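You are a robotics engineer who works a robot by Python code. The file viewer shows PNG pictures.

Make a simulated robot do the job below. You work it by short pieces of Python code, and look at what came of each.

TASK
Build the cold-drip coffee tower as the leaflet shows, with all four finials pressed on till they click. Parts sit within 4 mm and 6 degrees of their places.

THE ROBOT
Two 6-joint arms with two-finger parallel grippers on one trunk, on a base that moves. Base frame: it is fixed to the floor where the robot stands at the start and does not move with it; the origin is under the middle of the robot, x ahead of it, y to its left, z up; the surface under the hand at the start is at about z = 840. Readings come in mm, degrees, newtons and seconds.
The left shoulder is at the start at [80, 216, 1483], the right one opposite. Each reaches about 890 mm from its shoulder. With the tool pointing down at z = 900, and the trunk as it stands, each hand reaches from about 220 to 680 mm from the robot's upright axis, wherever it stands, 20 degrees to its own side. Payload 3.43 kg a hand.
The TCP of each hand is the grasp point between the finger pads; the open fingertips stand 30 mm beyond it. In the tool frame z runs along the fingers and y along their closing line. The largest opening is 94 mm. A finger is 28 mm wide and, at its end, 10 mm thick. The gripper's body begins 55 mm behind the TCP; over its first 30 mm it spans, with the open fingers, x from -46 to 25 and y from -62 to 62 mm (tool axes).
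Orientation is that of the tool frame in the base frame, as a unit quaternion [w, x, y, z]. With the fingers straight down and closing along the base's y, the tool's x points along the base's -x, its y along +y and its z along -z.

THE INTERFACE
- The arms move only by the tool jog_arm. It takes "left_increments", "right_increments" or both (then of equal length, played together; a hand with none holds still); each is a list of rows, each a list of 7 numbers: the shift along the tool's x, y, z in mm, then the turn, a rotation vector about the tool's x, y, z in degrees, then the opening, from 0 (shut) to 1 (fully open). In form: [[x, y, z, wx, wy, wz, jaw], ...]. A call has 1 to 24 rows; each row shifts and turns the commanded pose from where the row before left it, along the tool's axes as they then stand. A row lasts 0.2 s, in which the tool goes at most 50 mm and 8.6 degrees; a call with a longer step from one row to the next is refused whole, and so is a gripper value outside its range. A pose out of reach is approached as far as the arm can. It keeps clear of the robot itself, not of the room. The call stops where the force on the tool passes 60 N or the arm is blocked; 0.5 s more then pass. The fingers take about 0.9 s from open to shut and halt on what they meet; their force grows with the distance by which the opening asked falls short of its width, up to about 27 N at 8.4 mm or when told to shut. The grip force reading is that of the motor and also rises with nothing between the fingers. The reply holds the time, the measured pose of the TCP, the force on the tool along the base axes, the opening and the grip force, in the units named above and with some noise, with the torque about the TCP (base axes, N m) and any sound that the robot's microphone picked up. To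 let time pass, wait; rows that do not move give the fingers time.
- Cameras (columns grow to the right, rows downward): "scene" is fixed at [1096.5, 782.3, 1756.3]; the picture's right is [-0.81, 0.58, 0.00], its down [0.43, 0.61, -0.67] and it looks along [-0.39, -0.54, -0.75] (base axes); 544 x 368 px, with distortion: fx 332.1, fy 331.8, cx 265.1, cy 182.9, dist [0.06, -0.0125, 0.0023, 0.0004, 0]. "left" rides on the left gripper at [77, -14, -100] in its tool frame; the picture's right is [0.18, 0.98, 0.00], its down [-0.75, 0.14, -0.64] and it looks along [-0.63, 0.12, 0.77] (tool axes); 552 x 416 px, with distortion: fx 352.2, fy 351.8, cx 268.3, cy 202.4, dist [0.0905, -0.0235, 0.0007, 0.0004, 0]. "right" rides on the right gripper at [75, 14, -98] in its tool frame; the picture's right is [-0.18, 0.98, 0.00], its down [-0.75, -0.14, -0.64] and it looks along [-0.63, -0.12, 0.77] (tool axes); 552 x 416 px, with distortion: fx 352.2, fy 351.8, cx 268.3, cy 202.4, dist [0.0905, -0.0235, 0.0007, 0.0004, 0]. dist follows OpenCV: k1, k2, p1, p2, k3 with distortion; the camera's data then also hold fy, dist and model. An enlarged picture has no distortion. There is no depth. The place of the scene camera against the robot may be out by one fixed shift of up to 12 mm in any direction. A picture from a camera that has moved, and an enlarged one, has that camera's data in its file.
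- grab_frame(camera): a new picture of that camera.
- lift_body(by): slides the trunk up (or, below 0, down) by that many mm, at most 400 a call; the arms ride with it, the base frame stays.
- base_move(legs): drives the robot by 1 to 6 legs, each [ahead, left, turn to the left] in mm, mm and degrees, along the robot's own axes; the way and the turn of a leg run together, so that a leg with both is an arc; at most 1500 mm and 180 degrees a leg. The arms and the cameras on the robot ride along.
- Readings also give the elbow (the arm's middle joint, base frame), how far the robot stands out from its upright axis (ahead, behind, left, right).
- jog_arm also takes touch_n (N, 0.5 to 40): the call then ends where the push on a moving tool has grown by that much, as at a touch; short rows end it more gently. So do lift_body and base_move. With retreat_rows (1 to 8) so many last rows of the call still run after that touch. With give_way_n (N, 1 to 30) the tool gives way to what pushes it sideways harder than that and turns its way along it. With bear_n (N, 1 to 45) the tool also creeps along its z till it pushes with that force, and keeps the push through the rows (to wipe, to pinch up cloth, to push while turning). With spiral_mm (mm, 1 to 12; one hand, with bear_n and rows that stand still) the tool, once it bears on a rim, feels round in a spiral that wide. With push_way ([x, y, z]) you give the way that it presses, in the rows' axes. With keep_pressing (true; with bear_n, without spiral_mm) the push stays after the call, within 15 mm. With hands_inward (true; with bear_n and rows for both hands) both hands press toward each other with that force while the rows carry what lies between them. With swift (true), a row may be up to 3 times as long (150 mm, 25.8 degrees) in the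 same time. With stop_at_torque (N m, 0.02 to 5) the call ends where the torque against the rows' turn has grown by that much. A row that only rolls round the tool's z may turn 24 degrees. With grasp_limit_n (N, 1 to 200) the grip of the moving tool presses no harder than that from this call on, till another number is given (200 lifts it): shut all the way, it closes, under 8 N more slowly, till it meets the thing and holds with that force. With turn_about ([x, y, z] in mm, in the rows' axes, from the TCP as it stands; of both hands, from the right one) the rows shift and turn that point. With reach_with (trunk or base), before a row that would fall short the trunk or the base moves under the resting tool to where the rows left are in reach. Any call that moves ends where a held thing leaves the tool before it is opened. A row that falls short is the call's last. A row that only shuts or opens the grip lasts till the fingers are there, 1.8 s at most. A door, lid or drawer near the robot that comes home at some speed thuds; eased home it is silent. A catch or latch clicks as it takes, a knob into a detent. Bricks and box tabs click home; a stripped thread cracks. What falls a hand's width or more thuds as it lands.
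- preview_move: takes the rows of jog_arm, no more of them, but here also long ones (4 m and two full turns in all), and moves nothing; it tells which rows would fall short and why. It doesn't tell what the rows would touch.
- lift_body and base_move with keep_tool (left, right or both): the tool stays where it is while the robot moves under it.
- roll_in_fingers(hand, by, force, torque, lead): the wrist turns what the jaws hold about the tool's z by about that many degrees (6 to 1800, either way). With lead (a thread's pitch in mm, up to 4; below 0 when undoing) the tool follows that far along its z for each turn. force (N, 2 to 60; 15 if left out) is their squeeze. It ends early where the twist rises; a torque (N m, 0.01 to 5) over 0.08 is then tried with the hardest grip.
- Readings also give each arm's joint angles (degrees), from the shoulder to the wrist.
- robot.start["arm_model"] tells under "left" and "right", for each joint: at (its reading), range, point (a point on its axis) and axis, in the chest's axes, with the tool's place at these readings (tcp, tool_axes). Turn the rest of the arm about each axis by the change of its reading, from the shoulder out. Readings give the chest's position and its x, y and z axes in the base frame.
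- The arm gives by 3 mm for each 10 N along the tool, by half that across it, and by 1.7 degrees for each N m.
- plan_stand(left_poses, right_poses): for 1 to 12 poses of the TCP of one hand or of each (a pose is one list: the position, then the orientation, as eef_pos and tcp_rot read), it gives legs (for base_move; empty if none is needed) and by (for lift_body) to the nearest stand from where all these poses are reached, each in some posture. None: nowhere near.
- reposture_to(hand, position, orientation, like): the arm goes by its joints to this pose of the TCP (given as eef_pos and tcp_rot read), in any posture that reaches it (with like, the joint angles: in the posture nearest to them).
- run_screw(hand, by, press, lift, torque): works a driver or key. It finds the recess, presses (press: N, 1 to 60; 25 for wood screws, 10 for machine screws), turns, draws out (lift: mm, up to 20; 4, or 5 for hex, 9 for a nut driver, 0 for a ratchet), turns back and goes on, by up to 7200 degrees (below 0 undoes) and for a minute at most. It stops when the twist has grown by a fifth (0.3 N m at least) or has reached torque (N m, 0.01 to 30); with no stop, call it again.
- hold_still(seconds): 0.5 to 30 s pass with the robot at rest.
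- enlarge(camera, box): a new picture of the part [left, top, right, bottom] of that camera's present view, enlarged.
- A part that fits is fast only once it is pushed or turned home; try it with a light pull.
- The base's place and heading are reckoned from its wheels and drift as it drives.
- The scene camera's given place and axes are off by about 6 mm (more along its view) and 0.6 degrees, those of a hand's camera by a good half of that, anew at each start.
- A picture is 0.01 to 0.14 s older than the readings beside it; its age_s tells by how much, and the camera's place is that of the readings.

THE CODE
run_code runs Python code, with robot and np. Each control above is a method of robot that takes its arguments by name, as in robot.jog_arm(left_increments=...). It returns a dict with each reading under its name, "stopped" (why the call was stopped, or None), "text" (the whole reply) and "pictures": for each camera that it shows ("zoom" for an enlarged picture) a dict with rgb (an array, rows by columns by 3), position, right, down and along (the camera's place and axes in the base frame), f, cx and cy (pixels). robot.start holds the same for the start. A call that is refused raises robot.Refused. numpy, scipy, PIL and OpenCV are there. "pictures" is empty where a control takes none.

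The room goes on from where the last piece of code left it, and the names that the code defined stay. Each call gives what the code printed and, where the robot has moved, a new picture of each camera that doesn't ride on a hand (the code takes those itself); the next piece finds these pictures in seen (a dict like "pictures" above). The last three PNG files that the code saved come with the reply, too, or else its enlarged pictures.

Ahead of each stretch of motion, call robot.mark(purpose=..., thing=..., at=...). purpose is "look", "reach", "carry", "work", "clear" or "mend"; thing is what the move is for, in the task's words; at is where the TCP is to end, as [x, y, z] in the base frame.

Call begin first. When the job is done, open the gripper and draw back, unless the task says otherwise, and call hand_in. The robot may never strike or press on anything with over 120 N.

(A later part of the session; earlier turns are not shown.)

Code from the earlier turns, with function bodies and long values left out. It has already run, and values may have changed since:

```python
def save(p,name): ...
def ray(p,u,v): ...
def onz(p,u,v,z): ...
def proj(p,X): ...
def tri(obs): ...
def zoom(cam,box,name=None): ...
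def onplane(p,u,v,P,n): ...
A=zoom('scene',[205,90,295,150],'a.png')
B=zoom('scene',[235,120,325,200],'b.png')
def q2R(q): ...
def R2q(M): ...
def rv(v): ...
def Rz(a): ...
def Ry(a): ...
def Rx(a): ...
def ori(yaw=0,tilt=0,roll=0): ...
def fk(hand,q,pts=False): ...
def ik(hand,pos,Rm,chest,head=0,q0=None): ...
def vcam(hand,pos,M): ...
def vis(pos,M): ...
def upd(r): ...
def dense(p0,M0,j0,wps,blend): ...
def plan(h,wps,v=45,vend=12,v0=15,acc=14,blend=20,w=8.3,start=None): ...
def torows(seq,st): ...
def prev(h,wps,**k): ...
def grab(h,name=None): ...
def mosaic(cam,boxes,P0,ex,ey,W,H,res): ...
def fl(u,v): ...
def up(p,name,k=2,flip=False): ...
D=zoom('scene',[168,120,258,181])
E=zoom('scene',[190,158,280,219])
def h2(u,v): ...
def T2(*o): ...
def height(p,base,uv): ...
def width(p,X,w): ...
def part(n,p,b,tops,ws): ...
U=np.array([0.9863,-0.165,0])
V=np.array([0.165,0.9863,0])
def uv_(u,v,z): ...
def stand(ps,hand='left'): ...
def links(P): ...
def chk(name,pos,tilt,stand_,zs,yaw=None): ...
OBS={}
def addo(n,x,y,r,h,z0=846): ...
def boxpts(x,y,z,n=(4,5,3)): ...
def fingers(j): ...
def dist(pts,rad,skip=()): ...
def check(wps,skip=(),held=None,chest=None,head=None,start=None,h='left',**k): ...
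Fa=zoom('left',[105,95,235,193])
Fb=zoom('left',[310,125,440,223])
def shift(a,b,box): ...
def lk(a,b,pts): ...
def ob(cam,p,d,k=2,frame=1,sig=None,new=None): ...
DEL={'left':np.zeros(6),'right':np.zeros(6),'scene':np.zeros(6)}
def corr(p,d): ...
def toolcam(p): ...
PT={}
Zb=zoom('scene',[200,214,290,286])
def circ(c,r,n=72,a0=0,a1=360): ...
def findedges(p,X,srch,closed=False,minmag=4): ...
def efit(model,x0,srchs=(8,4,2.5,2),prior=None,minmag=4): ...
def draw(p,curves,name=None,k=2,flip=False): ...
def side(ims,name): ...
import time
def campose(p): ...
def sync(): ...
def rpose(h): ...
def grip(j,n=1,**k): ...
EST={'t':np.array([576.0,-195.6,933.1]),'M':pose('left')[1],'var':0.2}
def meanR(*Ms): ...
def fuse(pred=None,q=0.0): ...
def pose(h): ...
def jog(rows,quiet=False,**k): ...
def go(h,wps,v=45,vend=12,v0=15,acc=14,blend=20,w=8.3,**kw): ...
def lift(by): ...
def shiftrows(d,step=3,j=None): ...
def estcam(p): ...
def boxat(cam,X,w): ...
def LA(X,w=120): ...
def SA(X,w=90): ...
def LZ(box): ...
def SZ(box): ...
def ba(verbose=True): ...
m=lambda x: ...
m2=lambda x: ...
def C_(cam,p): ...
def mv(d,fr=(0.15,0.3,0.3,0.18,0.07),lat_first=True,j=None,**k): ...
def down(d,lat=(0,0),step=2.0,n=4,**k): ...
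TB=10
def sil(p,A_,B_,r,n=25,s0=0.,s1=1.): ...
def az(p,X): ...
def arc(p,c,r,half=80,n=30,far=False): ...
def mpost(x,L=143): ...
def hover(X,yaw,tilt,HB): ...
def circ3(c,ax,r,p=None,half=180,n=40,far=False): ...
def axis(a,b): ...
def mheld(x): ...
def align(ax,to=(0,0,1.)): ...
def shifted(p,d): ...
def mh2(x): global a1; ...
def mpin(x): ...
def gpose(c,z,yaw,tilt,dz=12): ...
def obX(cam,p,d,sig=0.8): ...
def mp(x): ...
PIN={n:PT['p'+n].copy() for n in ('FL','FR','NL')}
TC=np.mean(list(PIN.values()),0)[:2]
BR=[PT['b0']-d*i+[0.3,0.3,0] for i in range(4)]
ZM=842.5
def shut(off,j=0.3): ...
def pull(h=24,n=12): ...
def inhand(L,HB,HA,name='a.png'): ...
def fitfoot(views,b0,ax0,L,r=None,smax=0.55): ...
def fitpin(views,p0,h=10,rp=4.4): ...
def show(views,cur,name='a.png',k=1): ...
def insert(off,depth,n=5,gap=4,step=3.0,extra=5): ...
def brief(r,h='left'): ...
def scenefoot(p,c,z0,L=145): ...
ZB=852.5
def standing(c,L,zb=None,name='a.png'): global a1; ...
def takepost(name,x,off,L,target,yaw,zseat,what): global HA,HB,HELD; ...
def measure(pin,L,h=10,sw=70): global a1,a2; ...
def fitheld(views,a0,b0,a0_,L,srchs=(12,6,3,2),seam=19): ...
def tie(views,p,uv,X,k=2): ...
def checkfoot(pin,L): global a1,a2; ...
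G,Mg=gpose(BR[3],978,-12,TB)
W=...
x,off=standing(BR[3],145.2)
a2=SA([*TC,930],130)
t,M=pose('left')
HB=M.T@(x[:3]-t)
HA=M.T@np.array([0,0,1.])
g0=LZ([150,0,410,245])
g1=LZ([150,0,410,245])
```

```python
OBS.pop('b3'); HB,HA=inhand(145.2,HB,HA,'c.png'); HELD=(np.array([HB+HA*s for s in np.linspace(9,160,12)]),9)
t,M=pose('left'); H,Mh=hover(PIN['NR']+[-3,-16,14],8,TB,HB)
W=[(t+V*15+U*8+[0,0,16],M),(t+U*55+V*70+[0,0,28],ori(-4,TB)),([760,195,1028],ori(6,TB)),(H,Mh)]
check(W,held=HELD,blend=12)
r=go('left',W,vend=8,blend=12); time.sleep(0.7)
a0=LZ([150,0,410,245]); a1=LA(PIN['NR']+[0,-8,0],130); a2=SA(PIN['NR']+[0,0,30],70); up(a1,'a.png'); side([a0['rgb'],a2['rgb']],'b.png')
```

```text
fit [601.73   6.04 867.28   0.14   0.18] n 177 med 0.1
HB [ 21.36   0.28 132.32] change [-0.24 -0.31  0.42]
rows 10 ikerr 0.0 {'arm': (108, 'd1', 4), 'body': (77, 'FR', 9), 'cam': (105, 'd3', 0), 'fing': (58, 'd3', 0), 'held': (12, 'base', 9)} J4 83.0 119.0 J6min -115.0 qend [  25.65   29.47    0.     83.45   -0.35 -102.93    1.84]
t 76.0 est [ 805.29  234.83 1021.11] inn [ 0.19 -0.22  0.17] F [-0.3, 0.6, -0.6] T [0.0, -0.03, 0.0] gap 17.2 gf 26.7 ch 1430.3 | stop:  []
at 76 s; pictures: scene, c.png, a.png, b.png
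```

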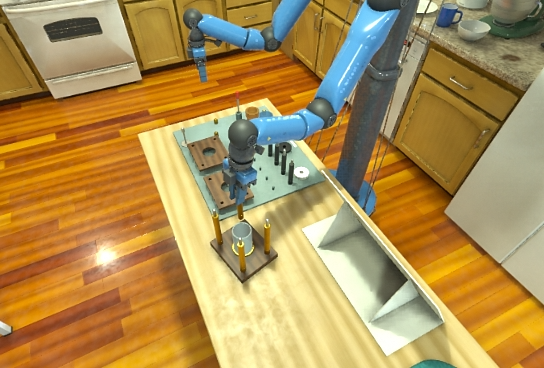

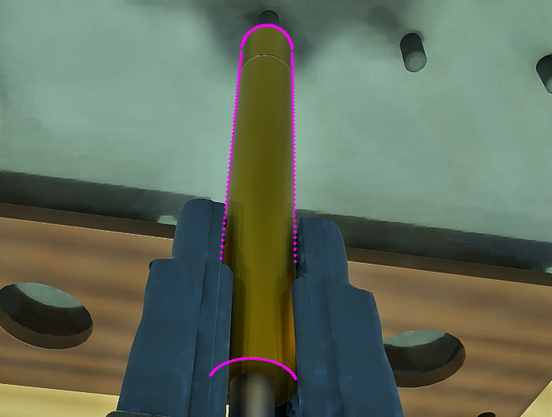

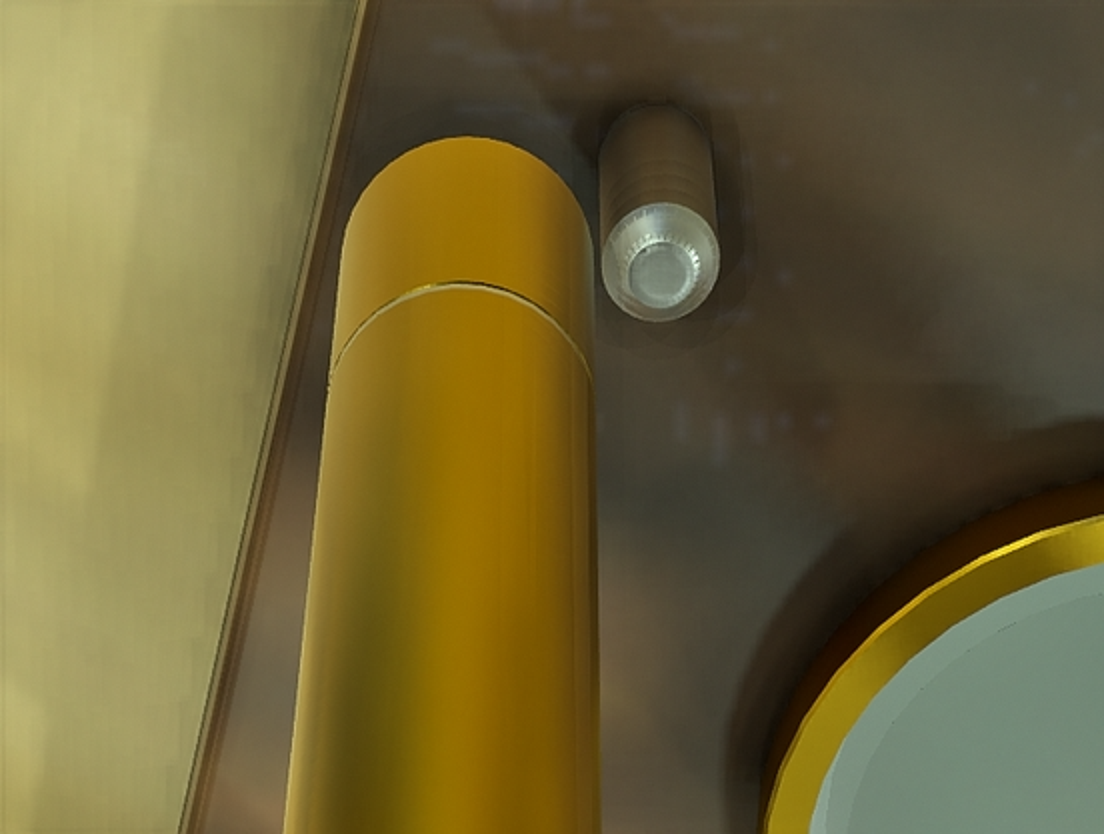

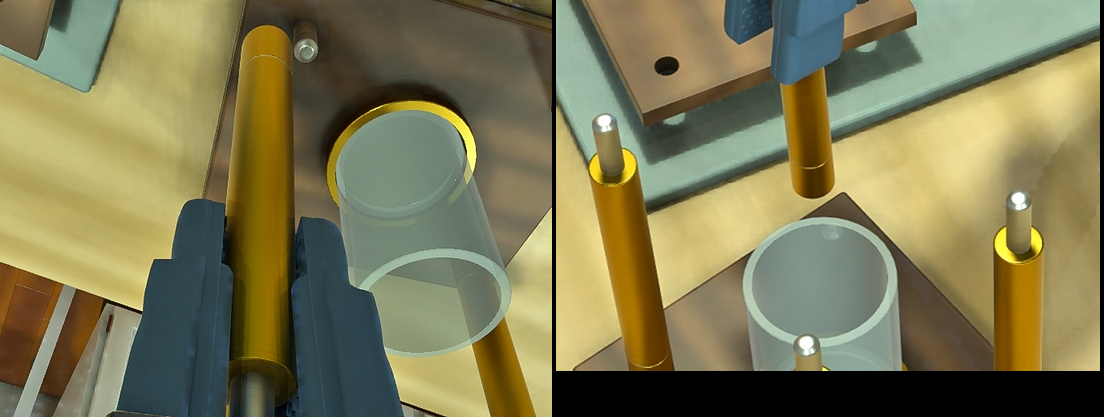

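```python
print('scene NR',onz(C_('scene',Zb),*h2(525,99),873)-PIN['NR'])
tie([a0,a1],a1,(661,274),PIN['NR'])
t,M=pose('left'); xf,c1=fitheld([a1,a2],a0,t+M@HB,(0,0),145.2,srchs=(8,4,3,2),seam=21.7)
show([a0,a2,a1],c1); off=PIN['NR']-xf[:3]; print(off,xf[:3]-(t+M@HB))
assert np.linalg.norm(xf[:3]-(t+M@HB))<2.5
r=insert(off,20.5,extra=4)
a1=LA(PIN['NR']+[0,-8,0],130); a2=SA(PIN['NR']+[0,0,30],70); side([a1['rgb'],a2['rgb']],'b.png')
```

```text
scene NR [-0.17 -0.29  0.01]
tie [ 1.1  -0.39  0.  ]
fit [808.08 235.49 887.28   0.35  -0.14  21.93] n 391 med 0.37
[  1.97  16.03 -14.29] [-0.07  0.11  0.18]
t 79.9 est [807.28 250.55 987.65] inn None F [-0.1, 0.5, 0.3] T [0.02, 0.04, 0.02] gap 17.2 gf 27.0 ch 1430.3 | stop: stopped in row 16 (left hand): the force on the tool changed by as much as was asked []
past the top by 19.2 of 20.5
at 80 s; pictures: scene, a.png, b.png
```

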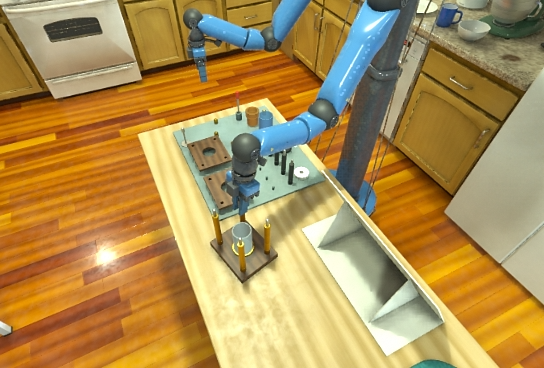

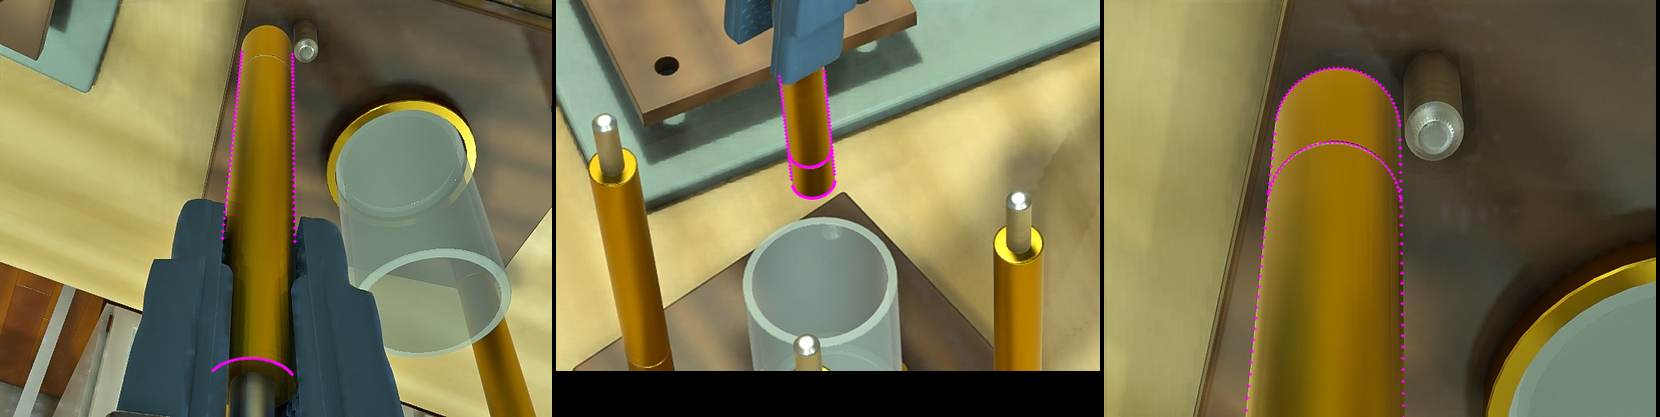

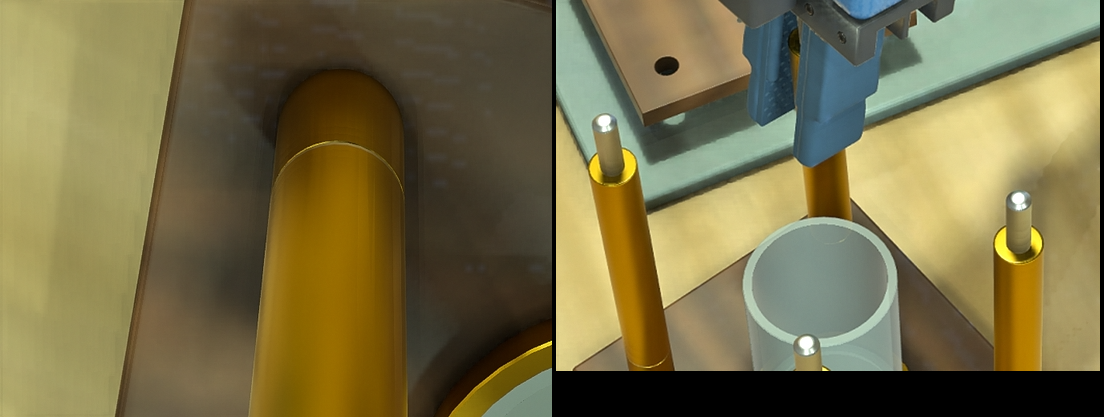

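```python
SH={n:np.array([PT[n+'h%d'%i] for i in range(4) if n+'h%d'%i in PT]) for n in ('s1',)}
Ec=C_('scene',E); Dc=C_('scene',D)
def shelfpts(x,dims):
    "x: cx,cy,ztop,yaw,rx,ry"
    Ms=Rz(x[3])@rv([x[4],x[5],0]); return (lambda P:np.array(P,float)@Ms.T+x[:3]),Ms
DIM=dict(a=45.75,b=60.0,A=64.5,B=80.0,rh=5.3,rc=25.6,th=10)
def shelfmodel(p,x,d=None,which='hec',holes=(0,1,2,3)):
    d=d or DIM; f,Ms=shelfpts(x,d); o=[]; sg=[(1,-1),(-1,-1),(-1,1),(1,1)]
    if 'h' in which: o+=[(p,f(circ([sg[i][0]*d['a'],sg[i][1]*d['b'],0],d['rh'],24))) for i in holes]
    if 'c' in which: o+=[(p,f(circ([0,0,0],d['rc'],48)))]
    if 'e' in which:
        Cn=np.array([[s[0]*d['A'],s[1]*d['B'],0] for s in sg])
        o+=[(p,f(np.linspace(Cn[i],Cn[(i+1)%4],32)[1:-1])) for i in range(4)]
    return o
for p,c in ((Ec,(764,84)),(Dc,(735,-113))):
    hs=[(240,257),(525,159),(685,431),(385,542)] if p is Ec else [(297,312),(562,230),(695,456),(417,547)]
    c=np.mean([onz(p,*h2(*q),874) for q in hs],0)
    mm=lambda y:shelfmodel(p,np.r_[y[0],y[1],874,y[2],0,0],dict(a=y[3],b=y[4],A=y[5],B=y[6],rh=y[7],rc=y[8]))
    y=efit(mm,[c[0],c[1],-9.4,45.75,60,64.5,80,5.3,25.6],srchs=(4,2,1.5))
    if p is Ec: S0P=y
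    else: S1P=y
def shelfgrasp(S,side_=-1):
    return np.array([S[0],S[1],891.])+Rz(S[2])@np.array([0,side_*50.8,0]),ori(S[2],0)
G,Mg=shelfgrasp(S0P); print(G)
t,M=pose('left'); OBS['NR']=np.array([*PIN['NR'][:2],9,852,1026.])
W=[(t+[-42,-6,4],M,0.45),([745,170,985],ori(0,6),0.6),(G+[0,0,55],Mg,0.77)]
check(W)
```

```text
fit [767.87  85.84  -9.18  46.15  60.2   64.86  80.16   5.27  25.79] n 258 med 0.14
fit [ 735.98 -112.19   -9.18   46.19   60.22   65.08   80.24    5.23   25.78] n 244 med 0.08
[759.77  35.69 891.  ]
rows 9 ikerr 0.0 {'arm': (55, 'NR', 0), 'body': (20, 'NR', 0), 'cam': (81, 'NR', 0), 'fing': (-3, 'NR', 0)} J4 72.0 91.0 J6min -106.0 qend [   4.11   28.35    0.     72.2     0.   -100.56    6.3 ]
at 80 s; pictures: none, as the robot has not moved
```

```python
DIM=dict(a=46.0,b=60.0,A=65.0,B=80.0,rh=5.25,rc=25.75,th=10)
fw=M@np.array([-1,0,0.]); fw[2]=0; fw/=np.linalg.norm(fw)
W=[(t-fw*48+[0,0,4],M,0.45),([748,160,985],ori(0,6),0.6),(G+[0,0,55],Mg,0.77)]
check(W,blend=14)
robot.mark(purpose='clear',thing='brass post',at=(t-fw*48).tolist())
r=grip(0.45)
robot.mark(purpose='reach',thing='shelf',at=G.tolist())
r=go('left',W,vend=10,blend=14); time.sleep(0.5)
a1=LZ([150,0,552,303]); xs=efit(lambda x:shelfmodel(a1,np.r_[x,0,0]),[S0P[0],S0P[1],874,S0P[2]],srchs=(8,4,2,2))
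draw(a1,[X for p,X in shelfmodel(a1,np.r_[xs,0,0])],'a.png',k=2)
a2=SA([*TC,1000],100); up(a2,'b.png')
```

```text
rows 9 ikerr 0.0 {'arm': (55, 'NR', 0), 'body': (20, 'NR', 0), 'cam': (82, 'NR', 0), 'fing': (-4, 'NR', 0)} J4 72.0 92.0 J6min -105.0 qend [   4.11   28.35    0.     72.2     0.   -100.56    6.3 ]
t 80.7 est [807.32 250.48 987.47] inn [ 0.09 -0.15 -0.36] F [-0.7, -1.0, 0.0] T [0.04, 0.0, -0.05] gap 42.0 gf 0.1 ch 1430.3 | stop:  ['left_mean force: [-0.35, -0.21, 0.37]']
t 82.9 est [761.14  35.04 945.69] inn [ 2.08 -0.99 -0.47] F [-0.3, -0.7, 0.8] T [0.04, -0.01, 0.01] gap 72.3 gf 0.0 ch 1430.3 | stop:  []
fit [766.27  86.24 873.75  -9.43] n 191 med 0.25
at 83 s; pictures: scene, a.png, b.png
```

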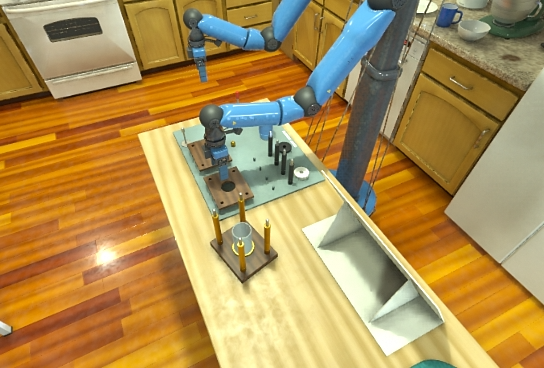

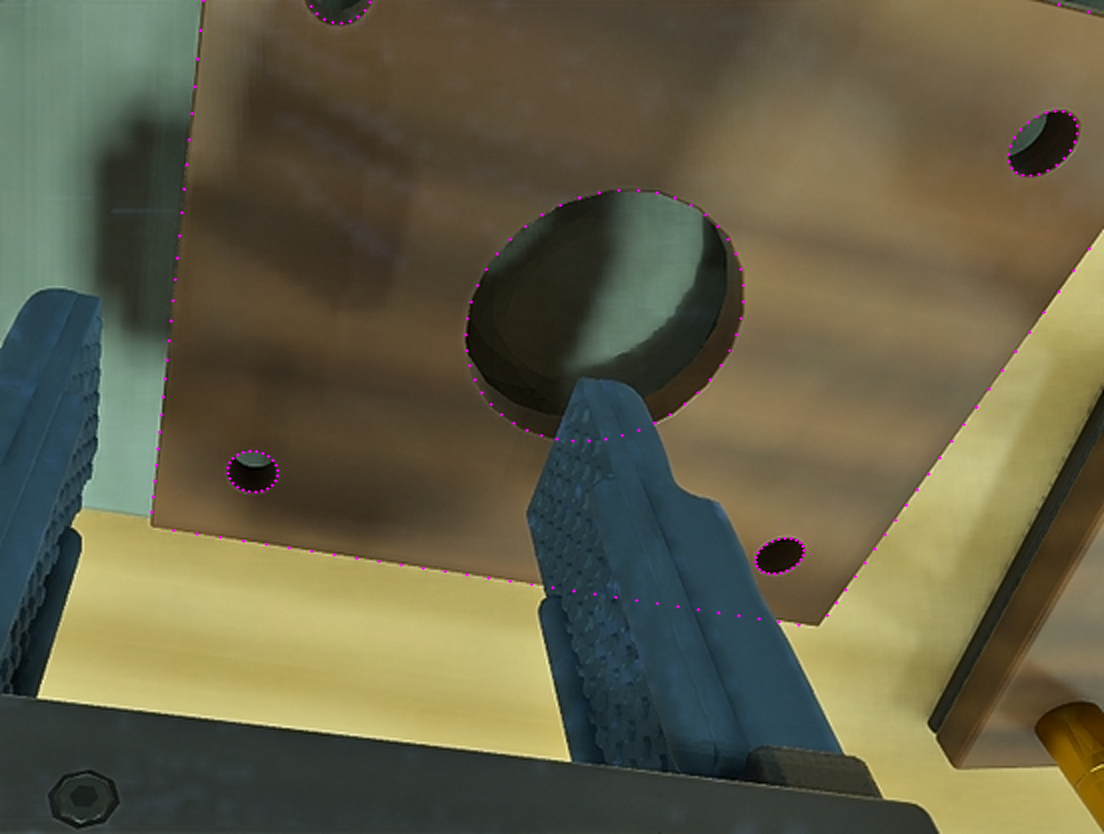

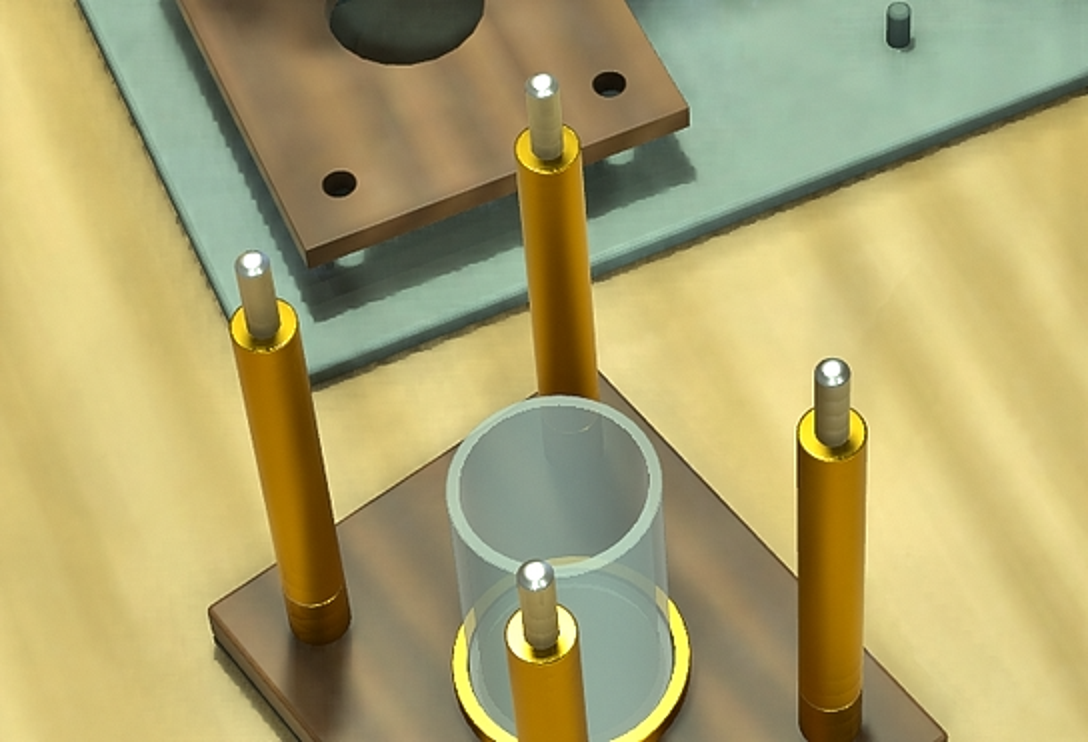

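```python
TOP={n:onz(a2,*h2(*q),1025.6) for n,q in dict(FR=(253,260),NR=(541,83),NL=(833,369),FL=(535,571)).items()}
for n in TOP: print(n,TOP[n][:2]-PIN[n][:2])
xcar=efit(lambda x:[(a2,circ([TC[0],TC[1]+x[0],x[1]],r)) for r in (28.8,25.6)],[0,946],srchs=(4,2))
G,Mg=shelfgrasp([xs[0],xs[1],xs[3]]); G[2]=xs[2]+17.5; G+=Mg@np.array([0,-0.5,0])
r=go('left',[(G+[0,0,25],Mg),(G,Mg)],v=18,v0=8,vend=5,acc=6,blend=10); 
a1=LZ([100,0,552,340]); xs=efit(lambda x:shelfmodel(a1,np.r_[x,0,0]),xs,srchs=(6,3,2))
t,M=pose('left'); print(M.T@(xs[:3]-t)); save(a1,'b.png')
```

```text
FR [-0.3  -0.21]
NR [-0.19 -0.37]
NL [-0.62  0.28]
FL [-0.3  -0.02]
fit [ -0.52 948.07] n 144 med 0.21
t 84.3 est [757.82  35.75 890.66] inn [-0.09  0.22 -1.19] F [0.0, 0.8, -0.4] T [0.01, 0.01, 0.01] gap 72.3 gf 0.1 ch 1430.3 | stop:  []
fit [765.47  86.23 874.45  -9.07] n 158 med 0.26
[ 0.75 51.09 16.09]
at 84 s; pictures: scene, b.png
```

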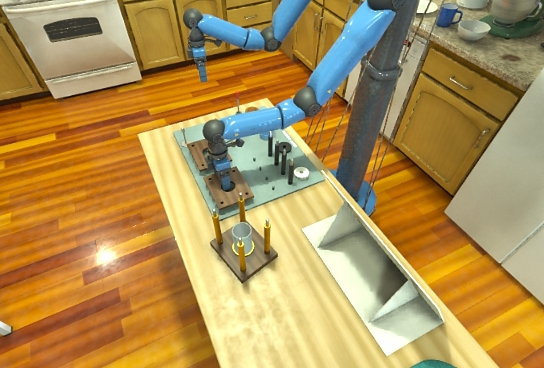

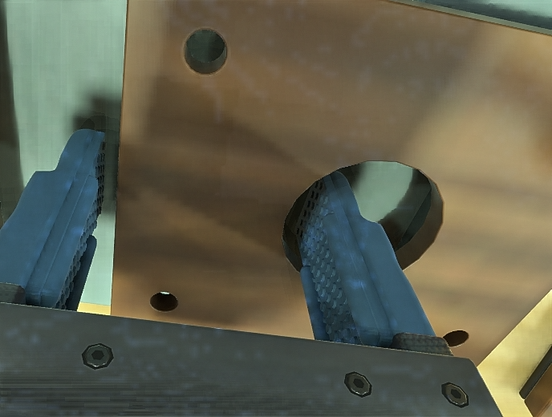

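```python
r=jog([[0.35,0,0,0,0,0,0.72],[0.35,0,0,0,0,0,0.67],[0,0,0,0,0,0,0.0]])
def shelfhand(x0,name='a.png',prior=(3,3,3,2,2,2)):
    global a1
    a1=LZ([100,0,552,340]); mm=lambda x:shelfmodel(a1,x,holes=(0,1))
    x=efit(mm,x0,srchs=(8,4,2,2),prior=prior); draw(a1,[X for p,X in mm(x)],name,k=1)
    t,M=pose('left'); Ms=shelfpts(x,DIM)[1]; return x,M.T@(x[:3]-t),M.T@Ms
x6,SC,SM=shelfhand(np.r_[xs,0,0],'b.png'); print(SC)
robot.mark(purpose='carry',thing='shelf',at=[855,264,1024])
r=lift(45); time.sleep(0.5); t,M=pose('left')
x6,SC,SM=shelfhand(np.r_[t+M@SC,x6[3:]]); print(SC)
```

```text
t 86.5 est [757.18  35.73 890.81] inn [ 0.16 -0.39  0.44] F [0.0, -0.5, 0.1] T [-0.05, -0.01, 0.0] gap 57.4 gf 26.6 ch 1430.3 | stop:  []
fit [766.19  86.29 876.21 -11.25  -0.93   1.02] n 87 med 0.34
[-0.59 51.41 14.39]
t 87.7 est [757.15  35.88 936.76] inn None F [0.0, -0.1, -0.1] T [-0.03, 0.03, -0.04] gap 57.4 gf 27.0 ch 1473.5 | stop:  []
fit [770.1   86.68 920.07 -12.35   0.01   0.26] n 134 med 0.34
[-4.4  52.31 16.5 ]
at 88 s; pictures: scene, b.png, a.png
```

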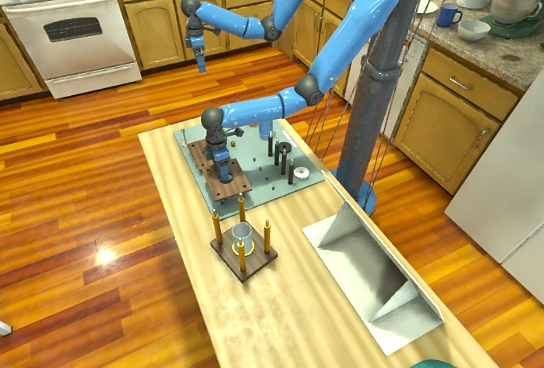

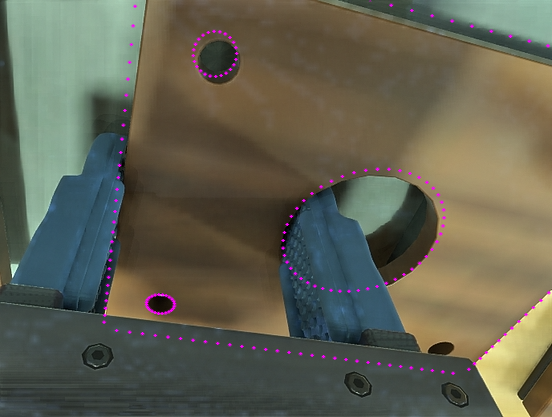

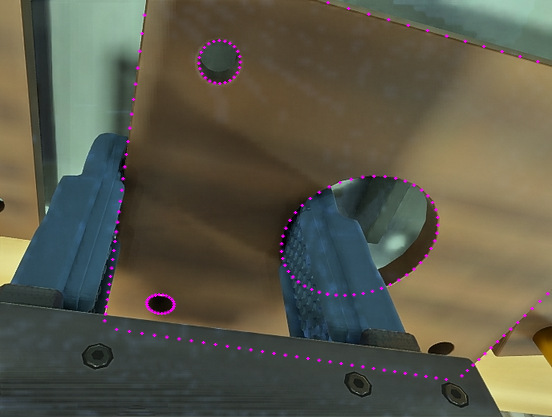

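```python
def shelfpose(c,yaw):
    Mt=Rz(yaw)@SM.T; return np.array(c)-Mt@SC,Mt
def fitrect(P):
    c=np.mean([P[n] for n in P],0); v=(P['FL']+P['NL']-P['FR']-P['NR'])/2; u=(P['FL']+P['FR']-P['NL']-P['NR'])/2
    return c,(np.degrees(np.arctan2(-v[0],v[1]))*120+np.degrees(np.arctan2(u[1],u[0]))*92)/212
cT,yT=fitrect(TOP); print(cT,yT)
OBS.pop('s0')
SHP=np.array([[a,b,-10] for a in np.linspace(-65,65,9) for b in np.linspace(-80,80,11)]); HELD=(SC+SHP@SM.T,0)
H,Mh=shelfpose([cT[0],cT[1],1025.6+10+14],yT)
W=[shelfpose([785,100,1010],-9),shelfpose([815,135,1062],-4),shelfpose([845,270,1058],yT),(H,Mh)]
check(W,held=HELD,v=35)
```

```text
[ 850.86  314.73 1025.6 ] 4.429074355756601
rows 12 ikerr 0.0 {'arm': (126, 'd2', 0), 'body': (93, 'FR', 11), 'cam': (120, 'NR', 11), 'fing': (26, 'NR', 10), 'held': (9, 'FL', 11)} J4 56.0 74.0 J6min -110.0 qend [  27.95   45.53    0.     55.6     0.21 -101.08   -1.09]
at 88 s; pictures: none, as the robot has not moved
```

```python
r=go('left',W,v=35,vend=6); time.sleep(0.8); t,M=pose('left')
Ms=M@SM; x0=np.r_[t+M@SC,np.degrees(np.arctan2(Ms[1,0],Ms[0,0])),0,0]
x6,SC2,SM2=shelfhand(x0,'c.png'); print(SC2-SC)
a2=SA([*TC,1030],100); draw(a2,[X for p,X in shelfmodel(a2,x6)],'b.png',k=2)
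```

```text
t 90.4 est [ 851.84  262.47 1065.82] inn [-1.71  0.17 -0.67] F [0.5, 0.6, -1.2] T [-0.1, 0.01, -0.01] gap 57.4 gf 26.6 ch 1474.0 | stop:  []
fit [ 849.72  314.84 1049.19    4.5    -0.07    0.09] n 138 med 0.23
[ 0.08  0.01 -0.13]
at 90 s; pictures: scene, c.png, b.png
```

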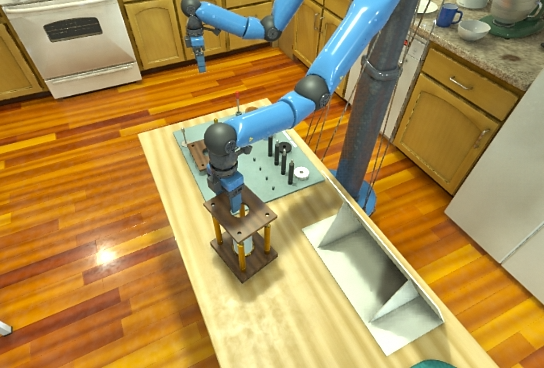

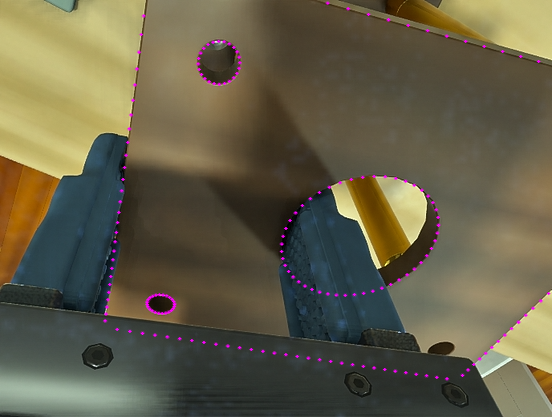

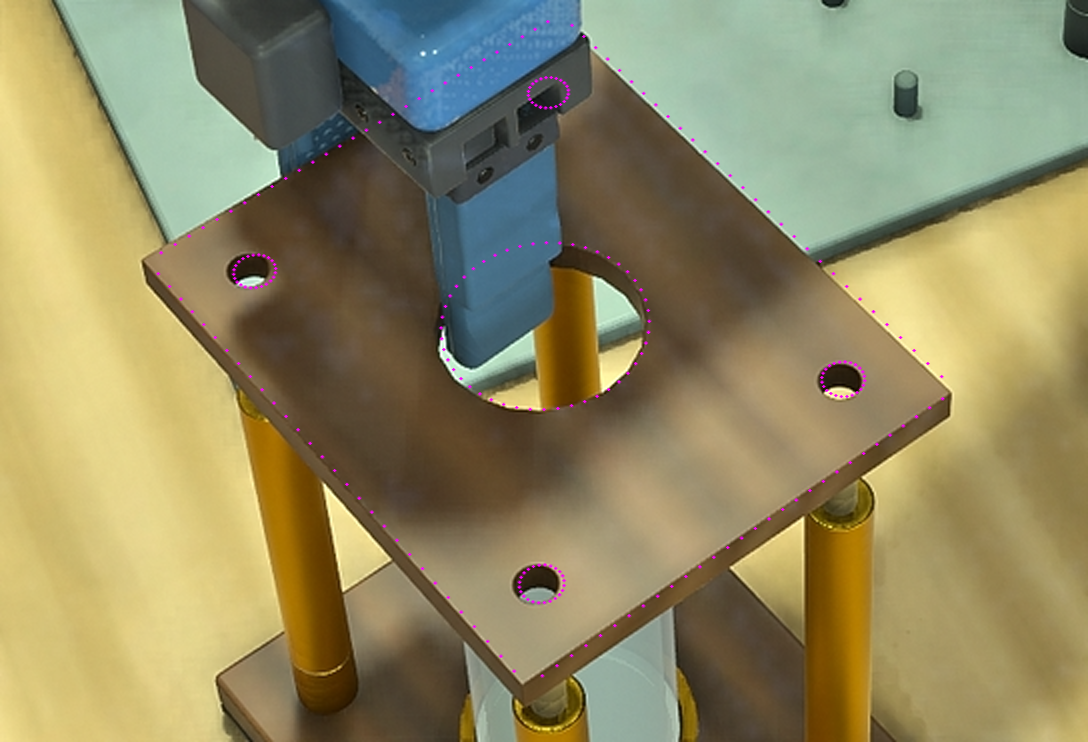

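```python
def shelfscene(x6,p):
    mm=lambda x:shelfmodel(p,np.r_[x[0],x[1],x6[2],x[2],x6[4:]],dict(DIM,a=46.15,b=60.2,A=65.0,B=80.2),holes=(0,2,3))
    x=efit(mm,[x6[0],x6[1],x6[3]],srchs=(4,2,1.5)); return x,mm(x)
xs,cur=shelfscene(x6,a2); print(cT[:2]-xs[:2],yT-xs[2])
f,_=shelfpts(x6,DIM); a3=LA(f([[-46,-60,-5]])[0],60)
draw(a3,[circ(TOP['NR']+[*(x6[:2]-xs[:2]),-2.4],4.4),circ(TOP['NR']+[*(x6[:2]-xs[:2]),0],2.1)],'a.png',k=1)
```

```text
fit [850.78 314.17   4.25] n 219 med 0.32
[0.08 0.57] 0.17572634200590276
at 90 s; pictures: a.png
```

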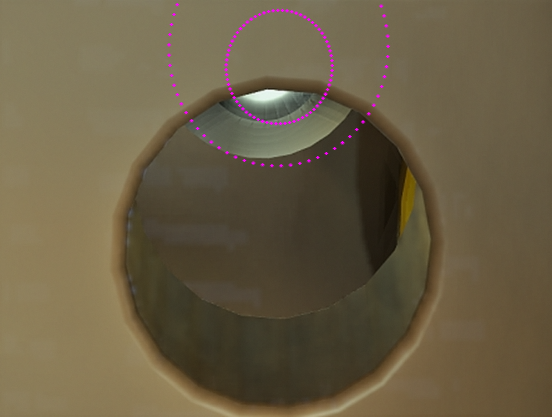

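```python
r=insert([0,0.3,1025.6-(x6[2]-10)],28,n=5,extra=3)
a2=SA([*TC,1010],100); up(a2,'b.png'); a1=LZ([100,0,552,340]); save(a1,'a.png')
```

```text
t 93.8 est [ 853.26  261.98 1024.31] inn [ 1.41 -0.78  3.08] F [-0.6, -0.3, 1.7] T [-0.08, 0.05, -0.01] gap 57.2 gf 27.0 ch 1474.1 | stop:  []
past the top by 27.9 of 28
at 94 s; pictures: scene, b.png, a.png
```

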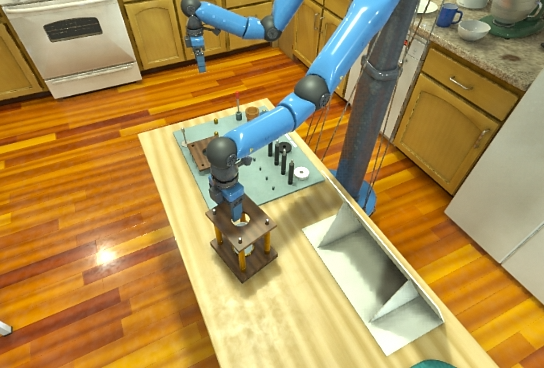

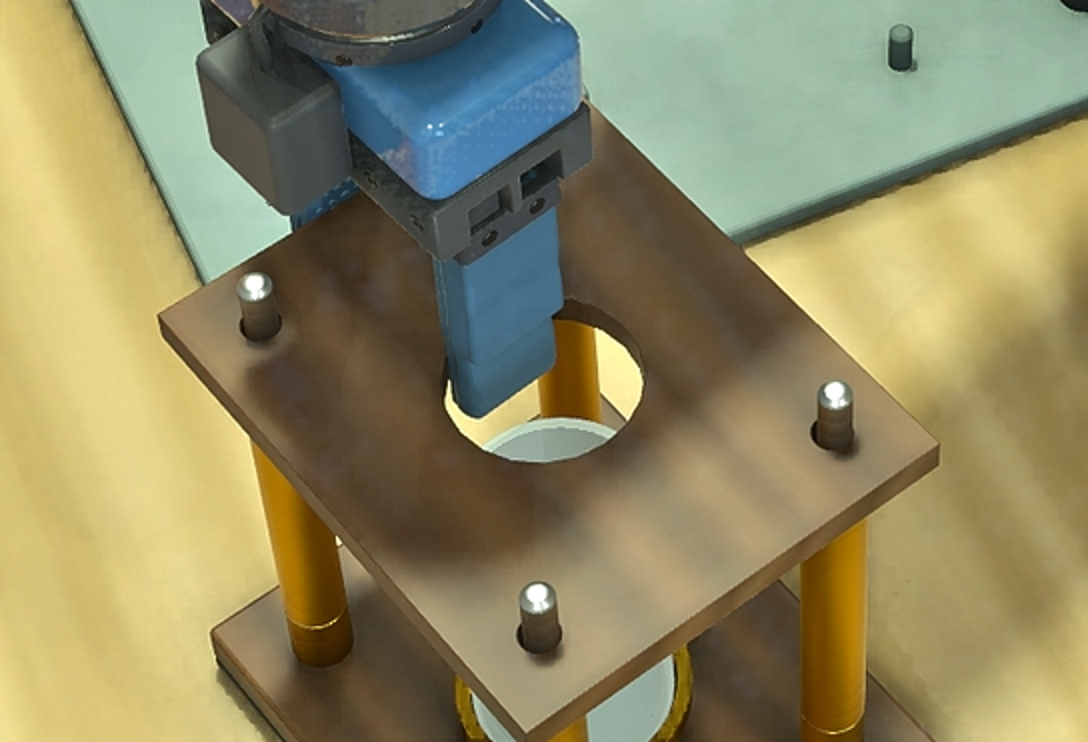

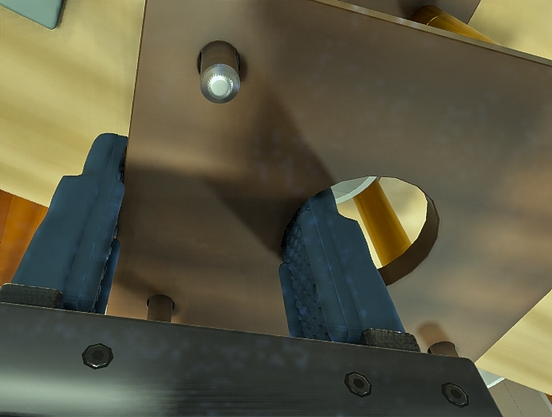

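```python
fb=corr(toolcam(Fb),DEL['left']); fa=corr(toolcam(Fa),DEL['left'])
for p,q in ((fb,(585,436)),(fb,(510,480)),(fb,(473,134)),(fa,(462,404)),(fa,(525,460)),(fa,(586,120)),(fb,(905,514)),(fb,(775,465)),(fb,(655,190))): print(onplane(p,*h2(*q),[13.5,0,0],[1,0,0]))
Ac=C_('scene',A); Bc=C_('scene',B); cur=[]
def vcyl(p,c,z0,z1,r,top=True,bot=True):
    b=np.array([c[0],c[1],z0]); tp=np.array([c[0],c[1],z1]); return sil(p,b,tp,r,14,0.05,0.95)+([arc(p,b,r)] if bot else [])+([(p,circ(tp,r,48))] if top else [])
c=onz(Ac,*h2(575,408),ZM)
m=lambda x:vcyl(Ac,x,ZM,ZM+x[3]-8,x[4],top=False)+vcyl(Ac,x,ZM+x[3],ZM+x[2],x[5])+[(Ac,circ([x[0],x[1],ZM+x[2]],x[6]))]
CUP=efit(m,[c[0],c[1],68,44,25,29.5,21],srchs=(4,2,1.5),minmag=2); cur+=m(CUP)
c=onz(Ac,*h2(732,565),ZM)
m=lambda x:vcyl(Ac,x,ZM,ZM+x[3]-8,x[4],top=False)+vcyl(Ac,x,ZM+x[3],ZM+x[2],x[5])+[(Ac,circ([x[0],x[1],ZM+x[2]],x[6]))]
RES=efit(m,[c[0],c[1],108,24,25,29.3,25.6],srchs=(4,2,1.5),minmag=2); cur+=m(RES)
draw(Ac,[X for p,X in cur],'a.png',k=2)
print(onz(Ac,*h2(411,356),ZM),onz(Ac,*h2(714,297),ZM))
```

```text
[13.5 37.8  4.1]
[13.5  33.51 -0.07]
[13.5  38.39 29.28]
[ 13.5  -38.43   3.67]
[ 13.5  -35.34   0.47]
[ 13.5  -38.6   28.61]
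[13.5  51.54  2.  ]
[13.5  46.36  4.18]
[13.5  47.07 26.73]
fit [ 478.19 -191.4    69.88   45.19   24.79   29.45   21.38] n 228 med 0.22
fit [481.79 -86.28 111.29  27.56  24.89  29.49  25.94] n 212 med 0.2
[ 509.39 -254.17  842.5 ] [ 397.3  -218.42  842.5 ]
at 94 s; pictures: a.png
```

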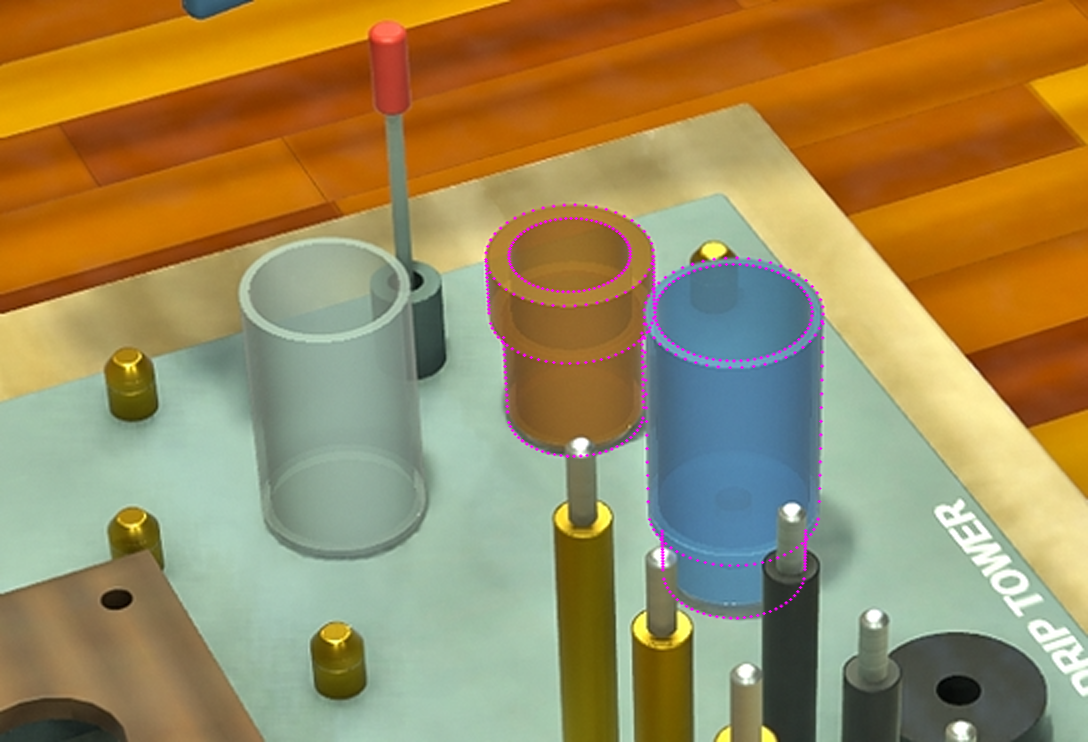

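```python
ZS1=1007.7
OBS['cup'][:2]=CUP[:2]; OBS['cup'][4]=914; OBS['res'][:2]=RES[:2]; OBS['res'][4]=955; OBS['needle'][:2]=[509.5,-254]; OBS['needle'][4]=984; OBS['filter'][:2]=PT['ft'][:2]; OBS['f3'][:2]=[397,-218]
OBS['sh1']=np.array([*TC,100,997,1008.]); OBS['s1'][:2]=S1P[:2]
t,M=pose('left')
robot.mark(purpose='clear',thing='shelf',at=(t+[0,0,45]).tolist())
r=grip(0.77); EST['t'][2]=min(EST['t'][2],t[2]-2); t,M=pose('left')
G,Mg=gpose(CUP,923,-48,5,dz=20)
W=[(t+[0,0,52],M,0.77),([760,100,1060],ori(-10,5),0.8),([560,-110,1010],ori(-42,5),0.85),(G+[0,0,55],Mg,0.85)]
check(W); check([(G,Mg,0.85)],start=(G+[0,0,55],Mg),skip=('cup',))
```

```text
t 94.5 est [ 852.99  262.82 1020.94] inn [-0.27  0.84 -3.37] F [-0.4, 0.0, 0.1] T [0.0, -0.01, -0.04] gap 71.7 gf 0.0 ch 1473.9 | stop:  ['left_mean force: [-0.06, -0.21, 1.03]']
rows 17 ikerr 0.0 {'arm': (103, 'FR', 0), 'body': (57, 'needle', 16), 'cam': (90, 'NR', 0), 'fing': (-3, 'sh1', 0)} J4 50.0 105.0 J6min -111.0 qend [ -39.5     9.35    0.     98.05   -0.98 -102.49   10.85]
rows 4 ikerr 0.0 {'arm': (60, 'needle', 3), 'body': (20, 'needle', 3), 'cam': (53, 'res', 3), 'fing': (30, 'res', 3)} J4 89.0 97.0 J6min -101.0 qend [-39.5    8.44   0.    89.3   -0.95 -92.84  11.01]
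at 94 s; pictures: scene
```

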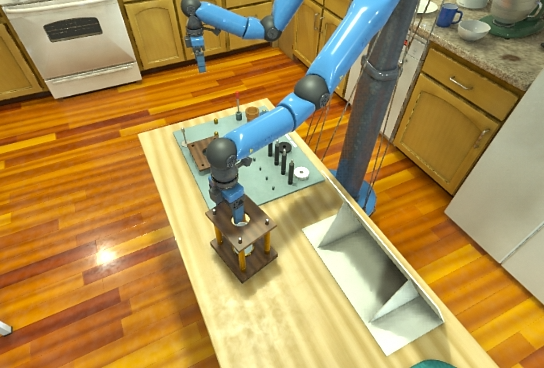

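```python
robot.mark(purpose='reach',thing='brew cup',at=G.tolist())
W[0]=(t+[0,0,58],M,0.77)
r=go('left',W,vend=10,blend=16); time.sleep(0.5)
a1=LZ([100,0,480,286]); m=lambda x:[(a1,circ(x[:3],29.45)),(a1,circ(x[:3],21.35))]
x=efit(m,[CUP[0],CUP[1],912.4],srchs=(8,4,2,2)); draw(a1,[X for p,X in m(x)],'a.png',k=2)
a2=SA([*TC,1000],100); xs1=efit(lambda x:shelfmodel(a2,np.r_[x[0],x[1],ZS1,x[2],0,0],dict(DIM,A=65,B=80.2),which='ec'),[*TC,4.4],srchs=(4,2,1.5)); save(a2,'b.png')
```

```text
t 98.9 est [ 479.97 -192.26  978.88] inn [ 2.95 -2.16  0.88] F [0.2, -0.3, -0.2] T [-0.01, 0.01, 0.04] gap 80.1 gf 0.0 ch 1474.0 | stop:  []
fit [ 476.73 -192.99  912.74] n 142 med 0.32
fit [851.41 314.22   4.46] n 167 med 0.12
at 99 s; pictures: scene, a.png, b.png
```

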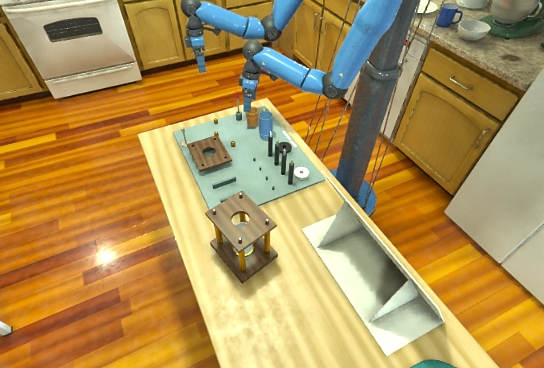

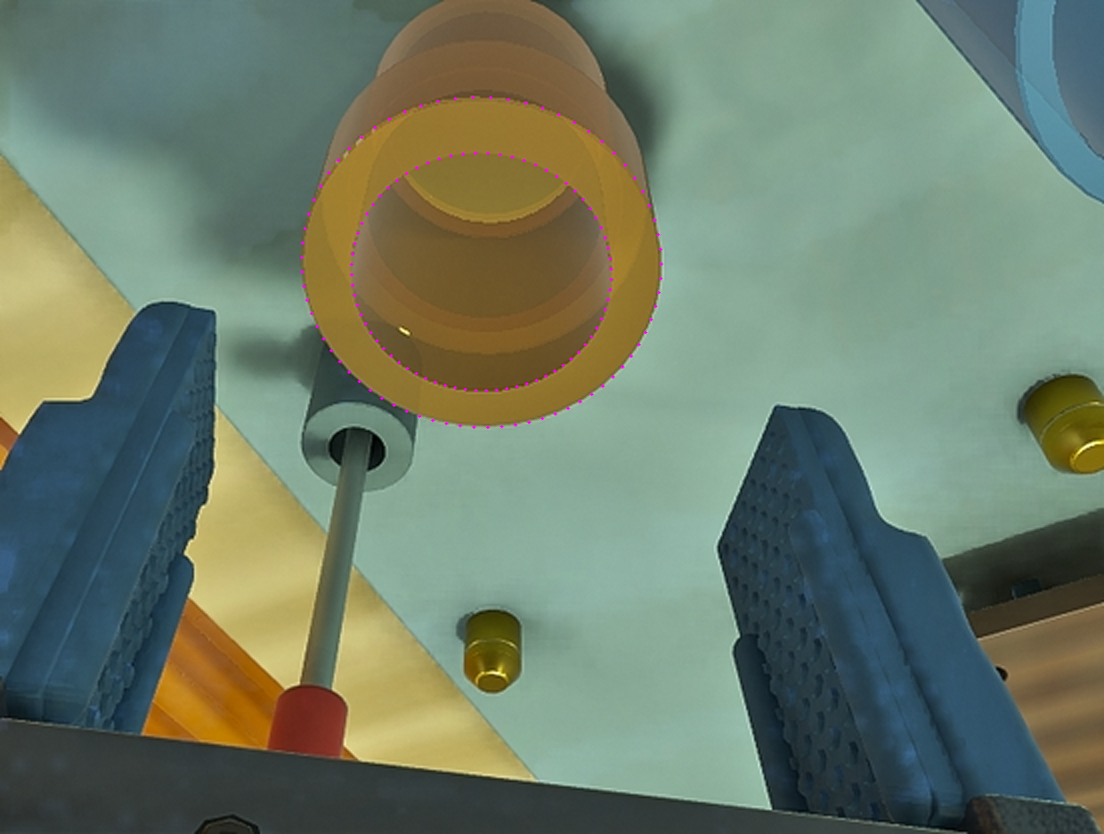

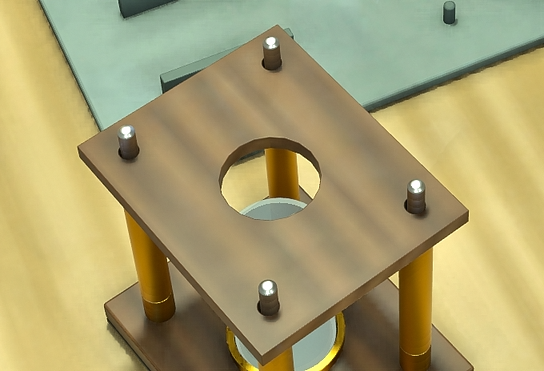

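```python
HC1=xs1[:2].copy()
G,Mg=gpose(x,x[2]+10.5,-48,5,dz=20); G+=Mg@np.array([0,-0.5,0])
r=go('left',[(G+[0,0,25],Mg),(G,Mg)],v=20,v0=10,vend=6,acc=7,blend=10)
def rimfit(c0,rs,box=(100,0,480,286),name='a.png',srchs=(10,5,3,2)):
    global a1
    a1=LZ(list(box)); m=lambda x:[(a1,circ(x[:3],r)) for r in rs]
    x=efit(m,c0,srchs=srchs); draw(a1,[X for p,X in m(x)],name,k=1); t,M=pose('left'); return x,M.T@(x-t)
x,hb=rimfit(x,(29.45,21.35),name='b.png'); print(hb)
r=shut([hb[0]-1.0,hb[1]-0.5],j=0.7)
x,HT=rimfit(x,(29.45,21.35),name='c.png'); print(HT)
robot.mark(purpose='carry',thing='brew cup',at=[*HC1,ZS1+25+10.5])
r=pull(22,n=6); t,M=pose('left')
x,HT=rimfit(t+M@HT,(29.45,21.35)); print(HT)
```

```text
t 100.2 est [ 474.57 -191.64  923.25] inn [-1.08  0.67  0.02] F [-0.5, 0.2, -0.7] T [0.01, 0.02, 0.03] gap 80.1 gf 0.1 ch 1474.1 | stop:  []
fit [ 476.42 -193.45  912.84] n 144 med 0.41
[-1.69  0.18 10.6 ]
t 101.9 est [ 475.64 -194.01  924.15] inn [-1.32 -0.43  1.79] F [0.8, 0.3, 3.5] T [0.0, 0.01, -0.02] gap 57.7 gf 26.1 ch 1473.8 | stop:  []
fit [ 476.02 -193.8   911.23] n 138 med 0.3
[ 1.    0.44 12.87]
t 103.5 est [ 475.74 -193.95  946.03] inn [ 0.33  0.19 -0.37] F [0.3, -0.3, 0.2] T [0.01, -0.03, 0.01] gap 57.7 gf 26.9 ch 1473.8 | stop:  []
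fit [ 476.12 -193.74  933.13] n 137 med 0.28
[ 1.    0.43 12.86]
at 104 s; pictures: scene, b.png, c.png, a.png
```

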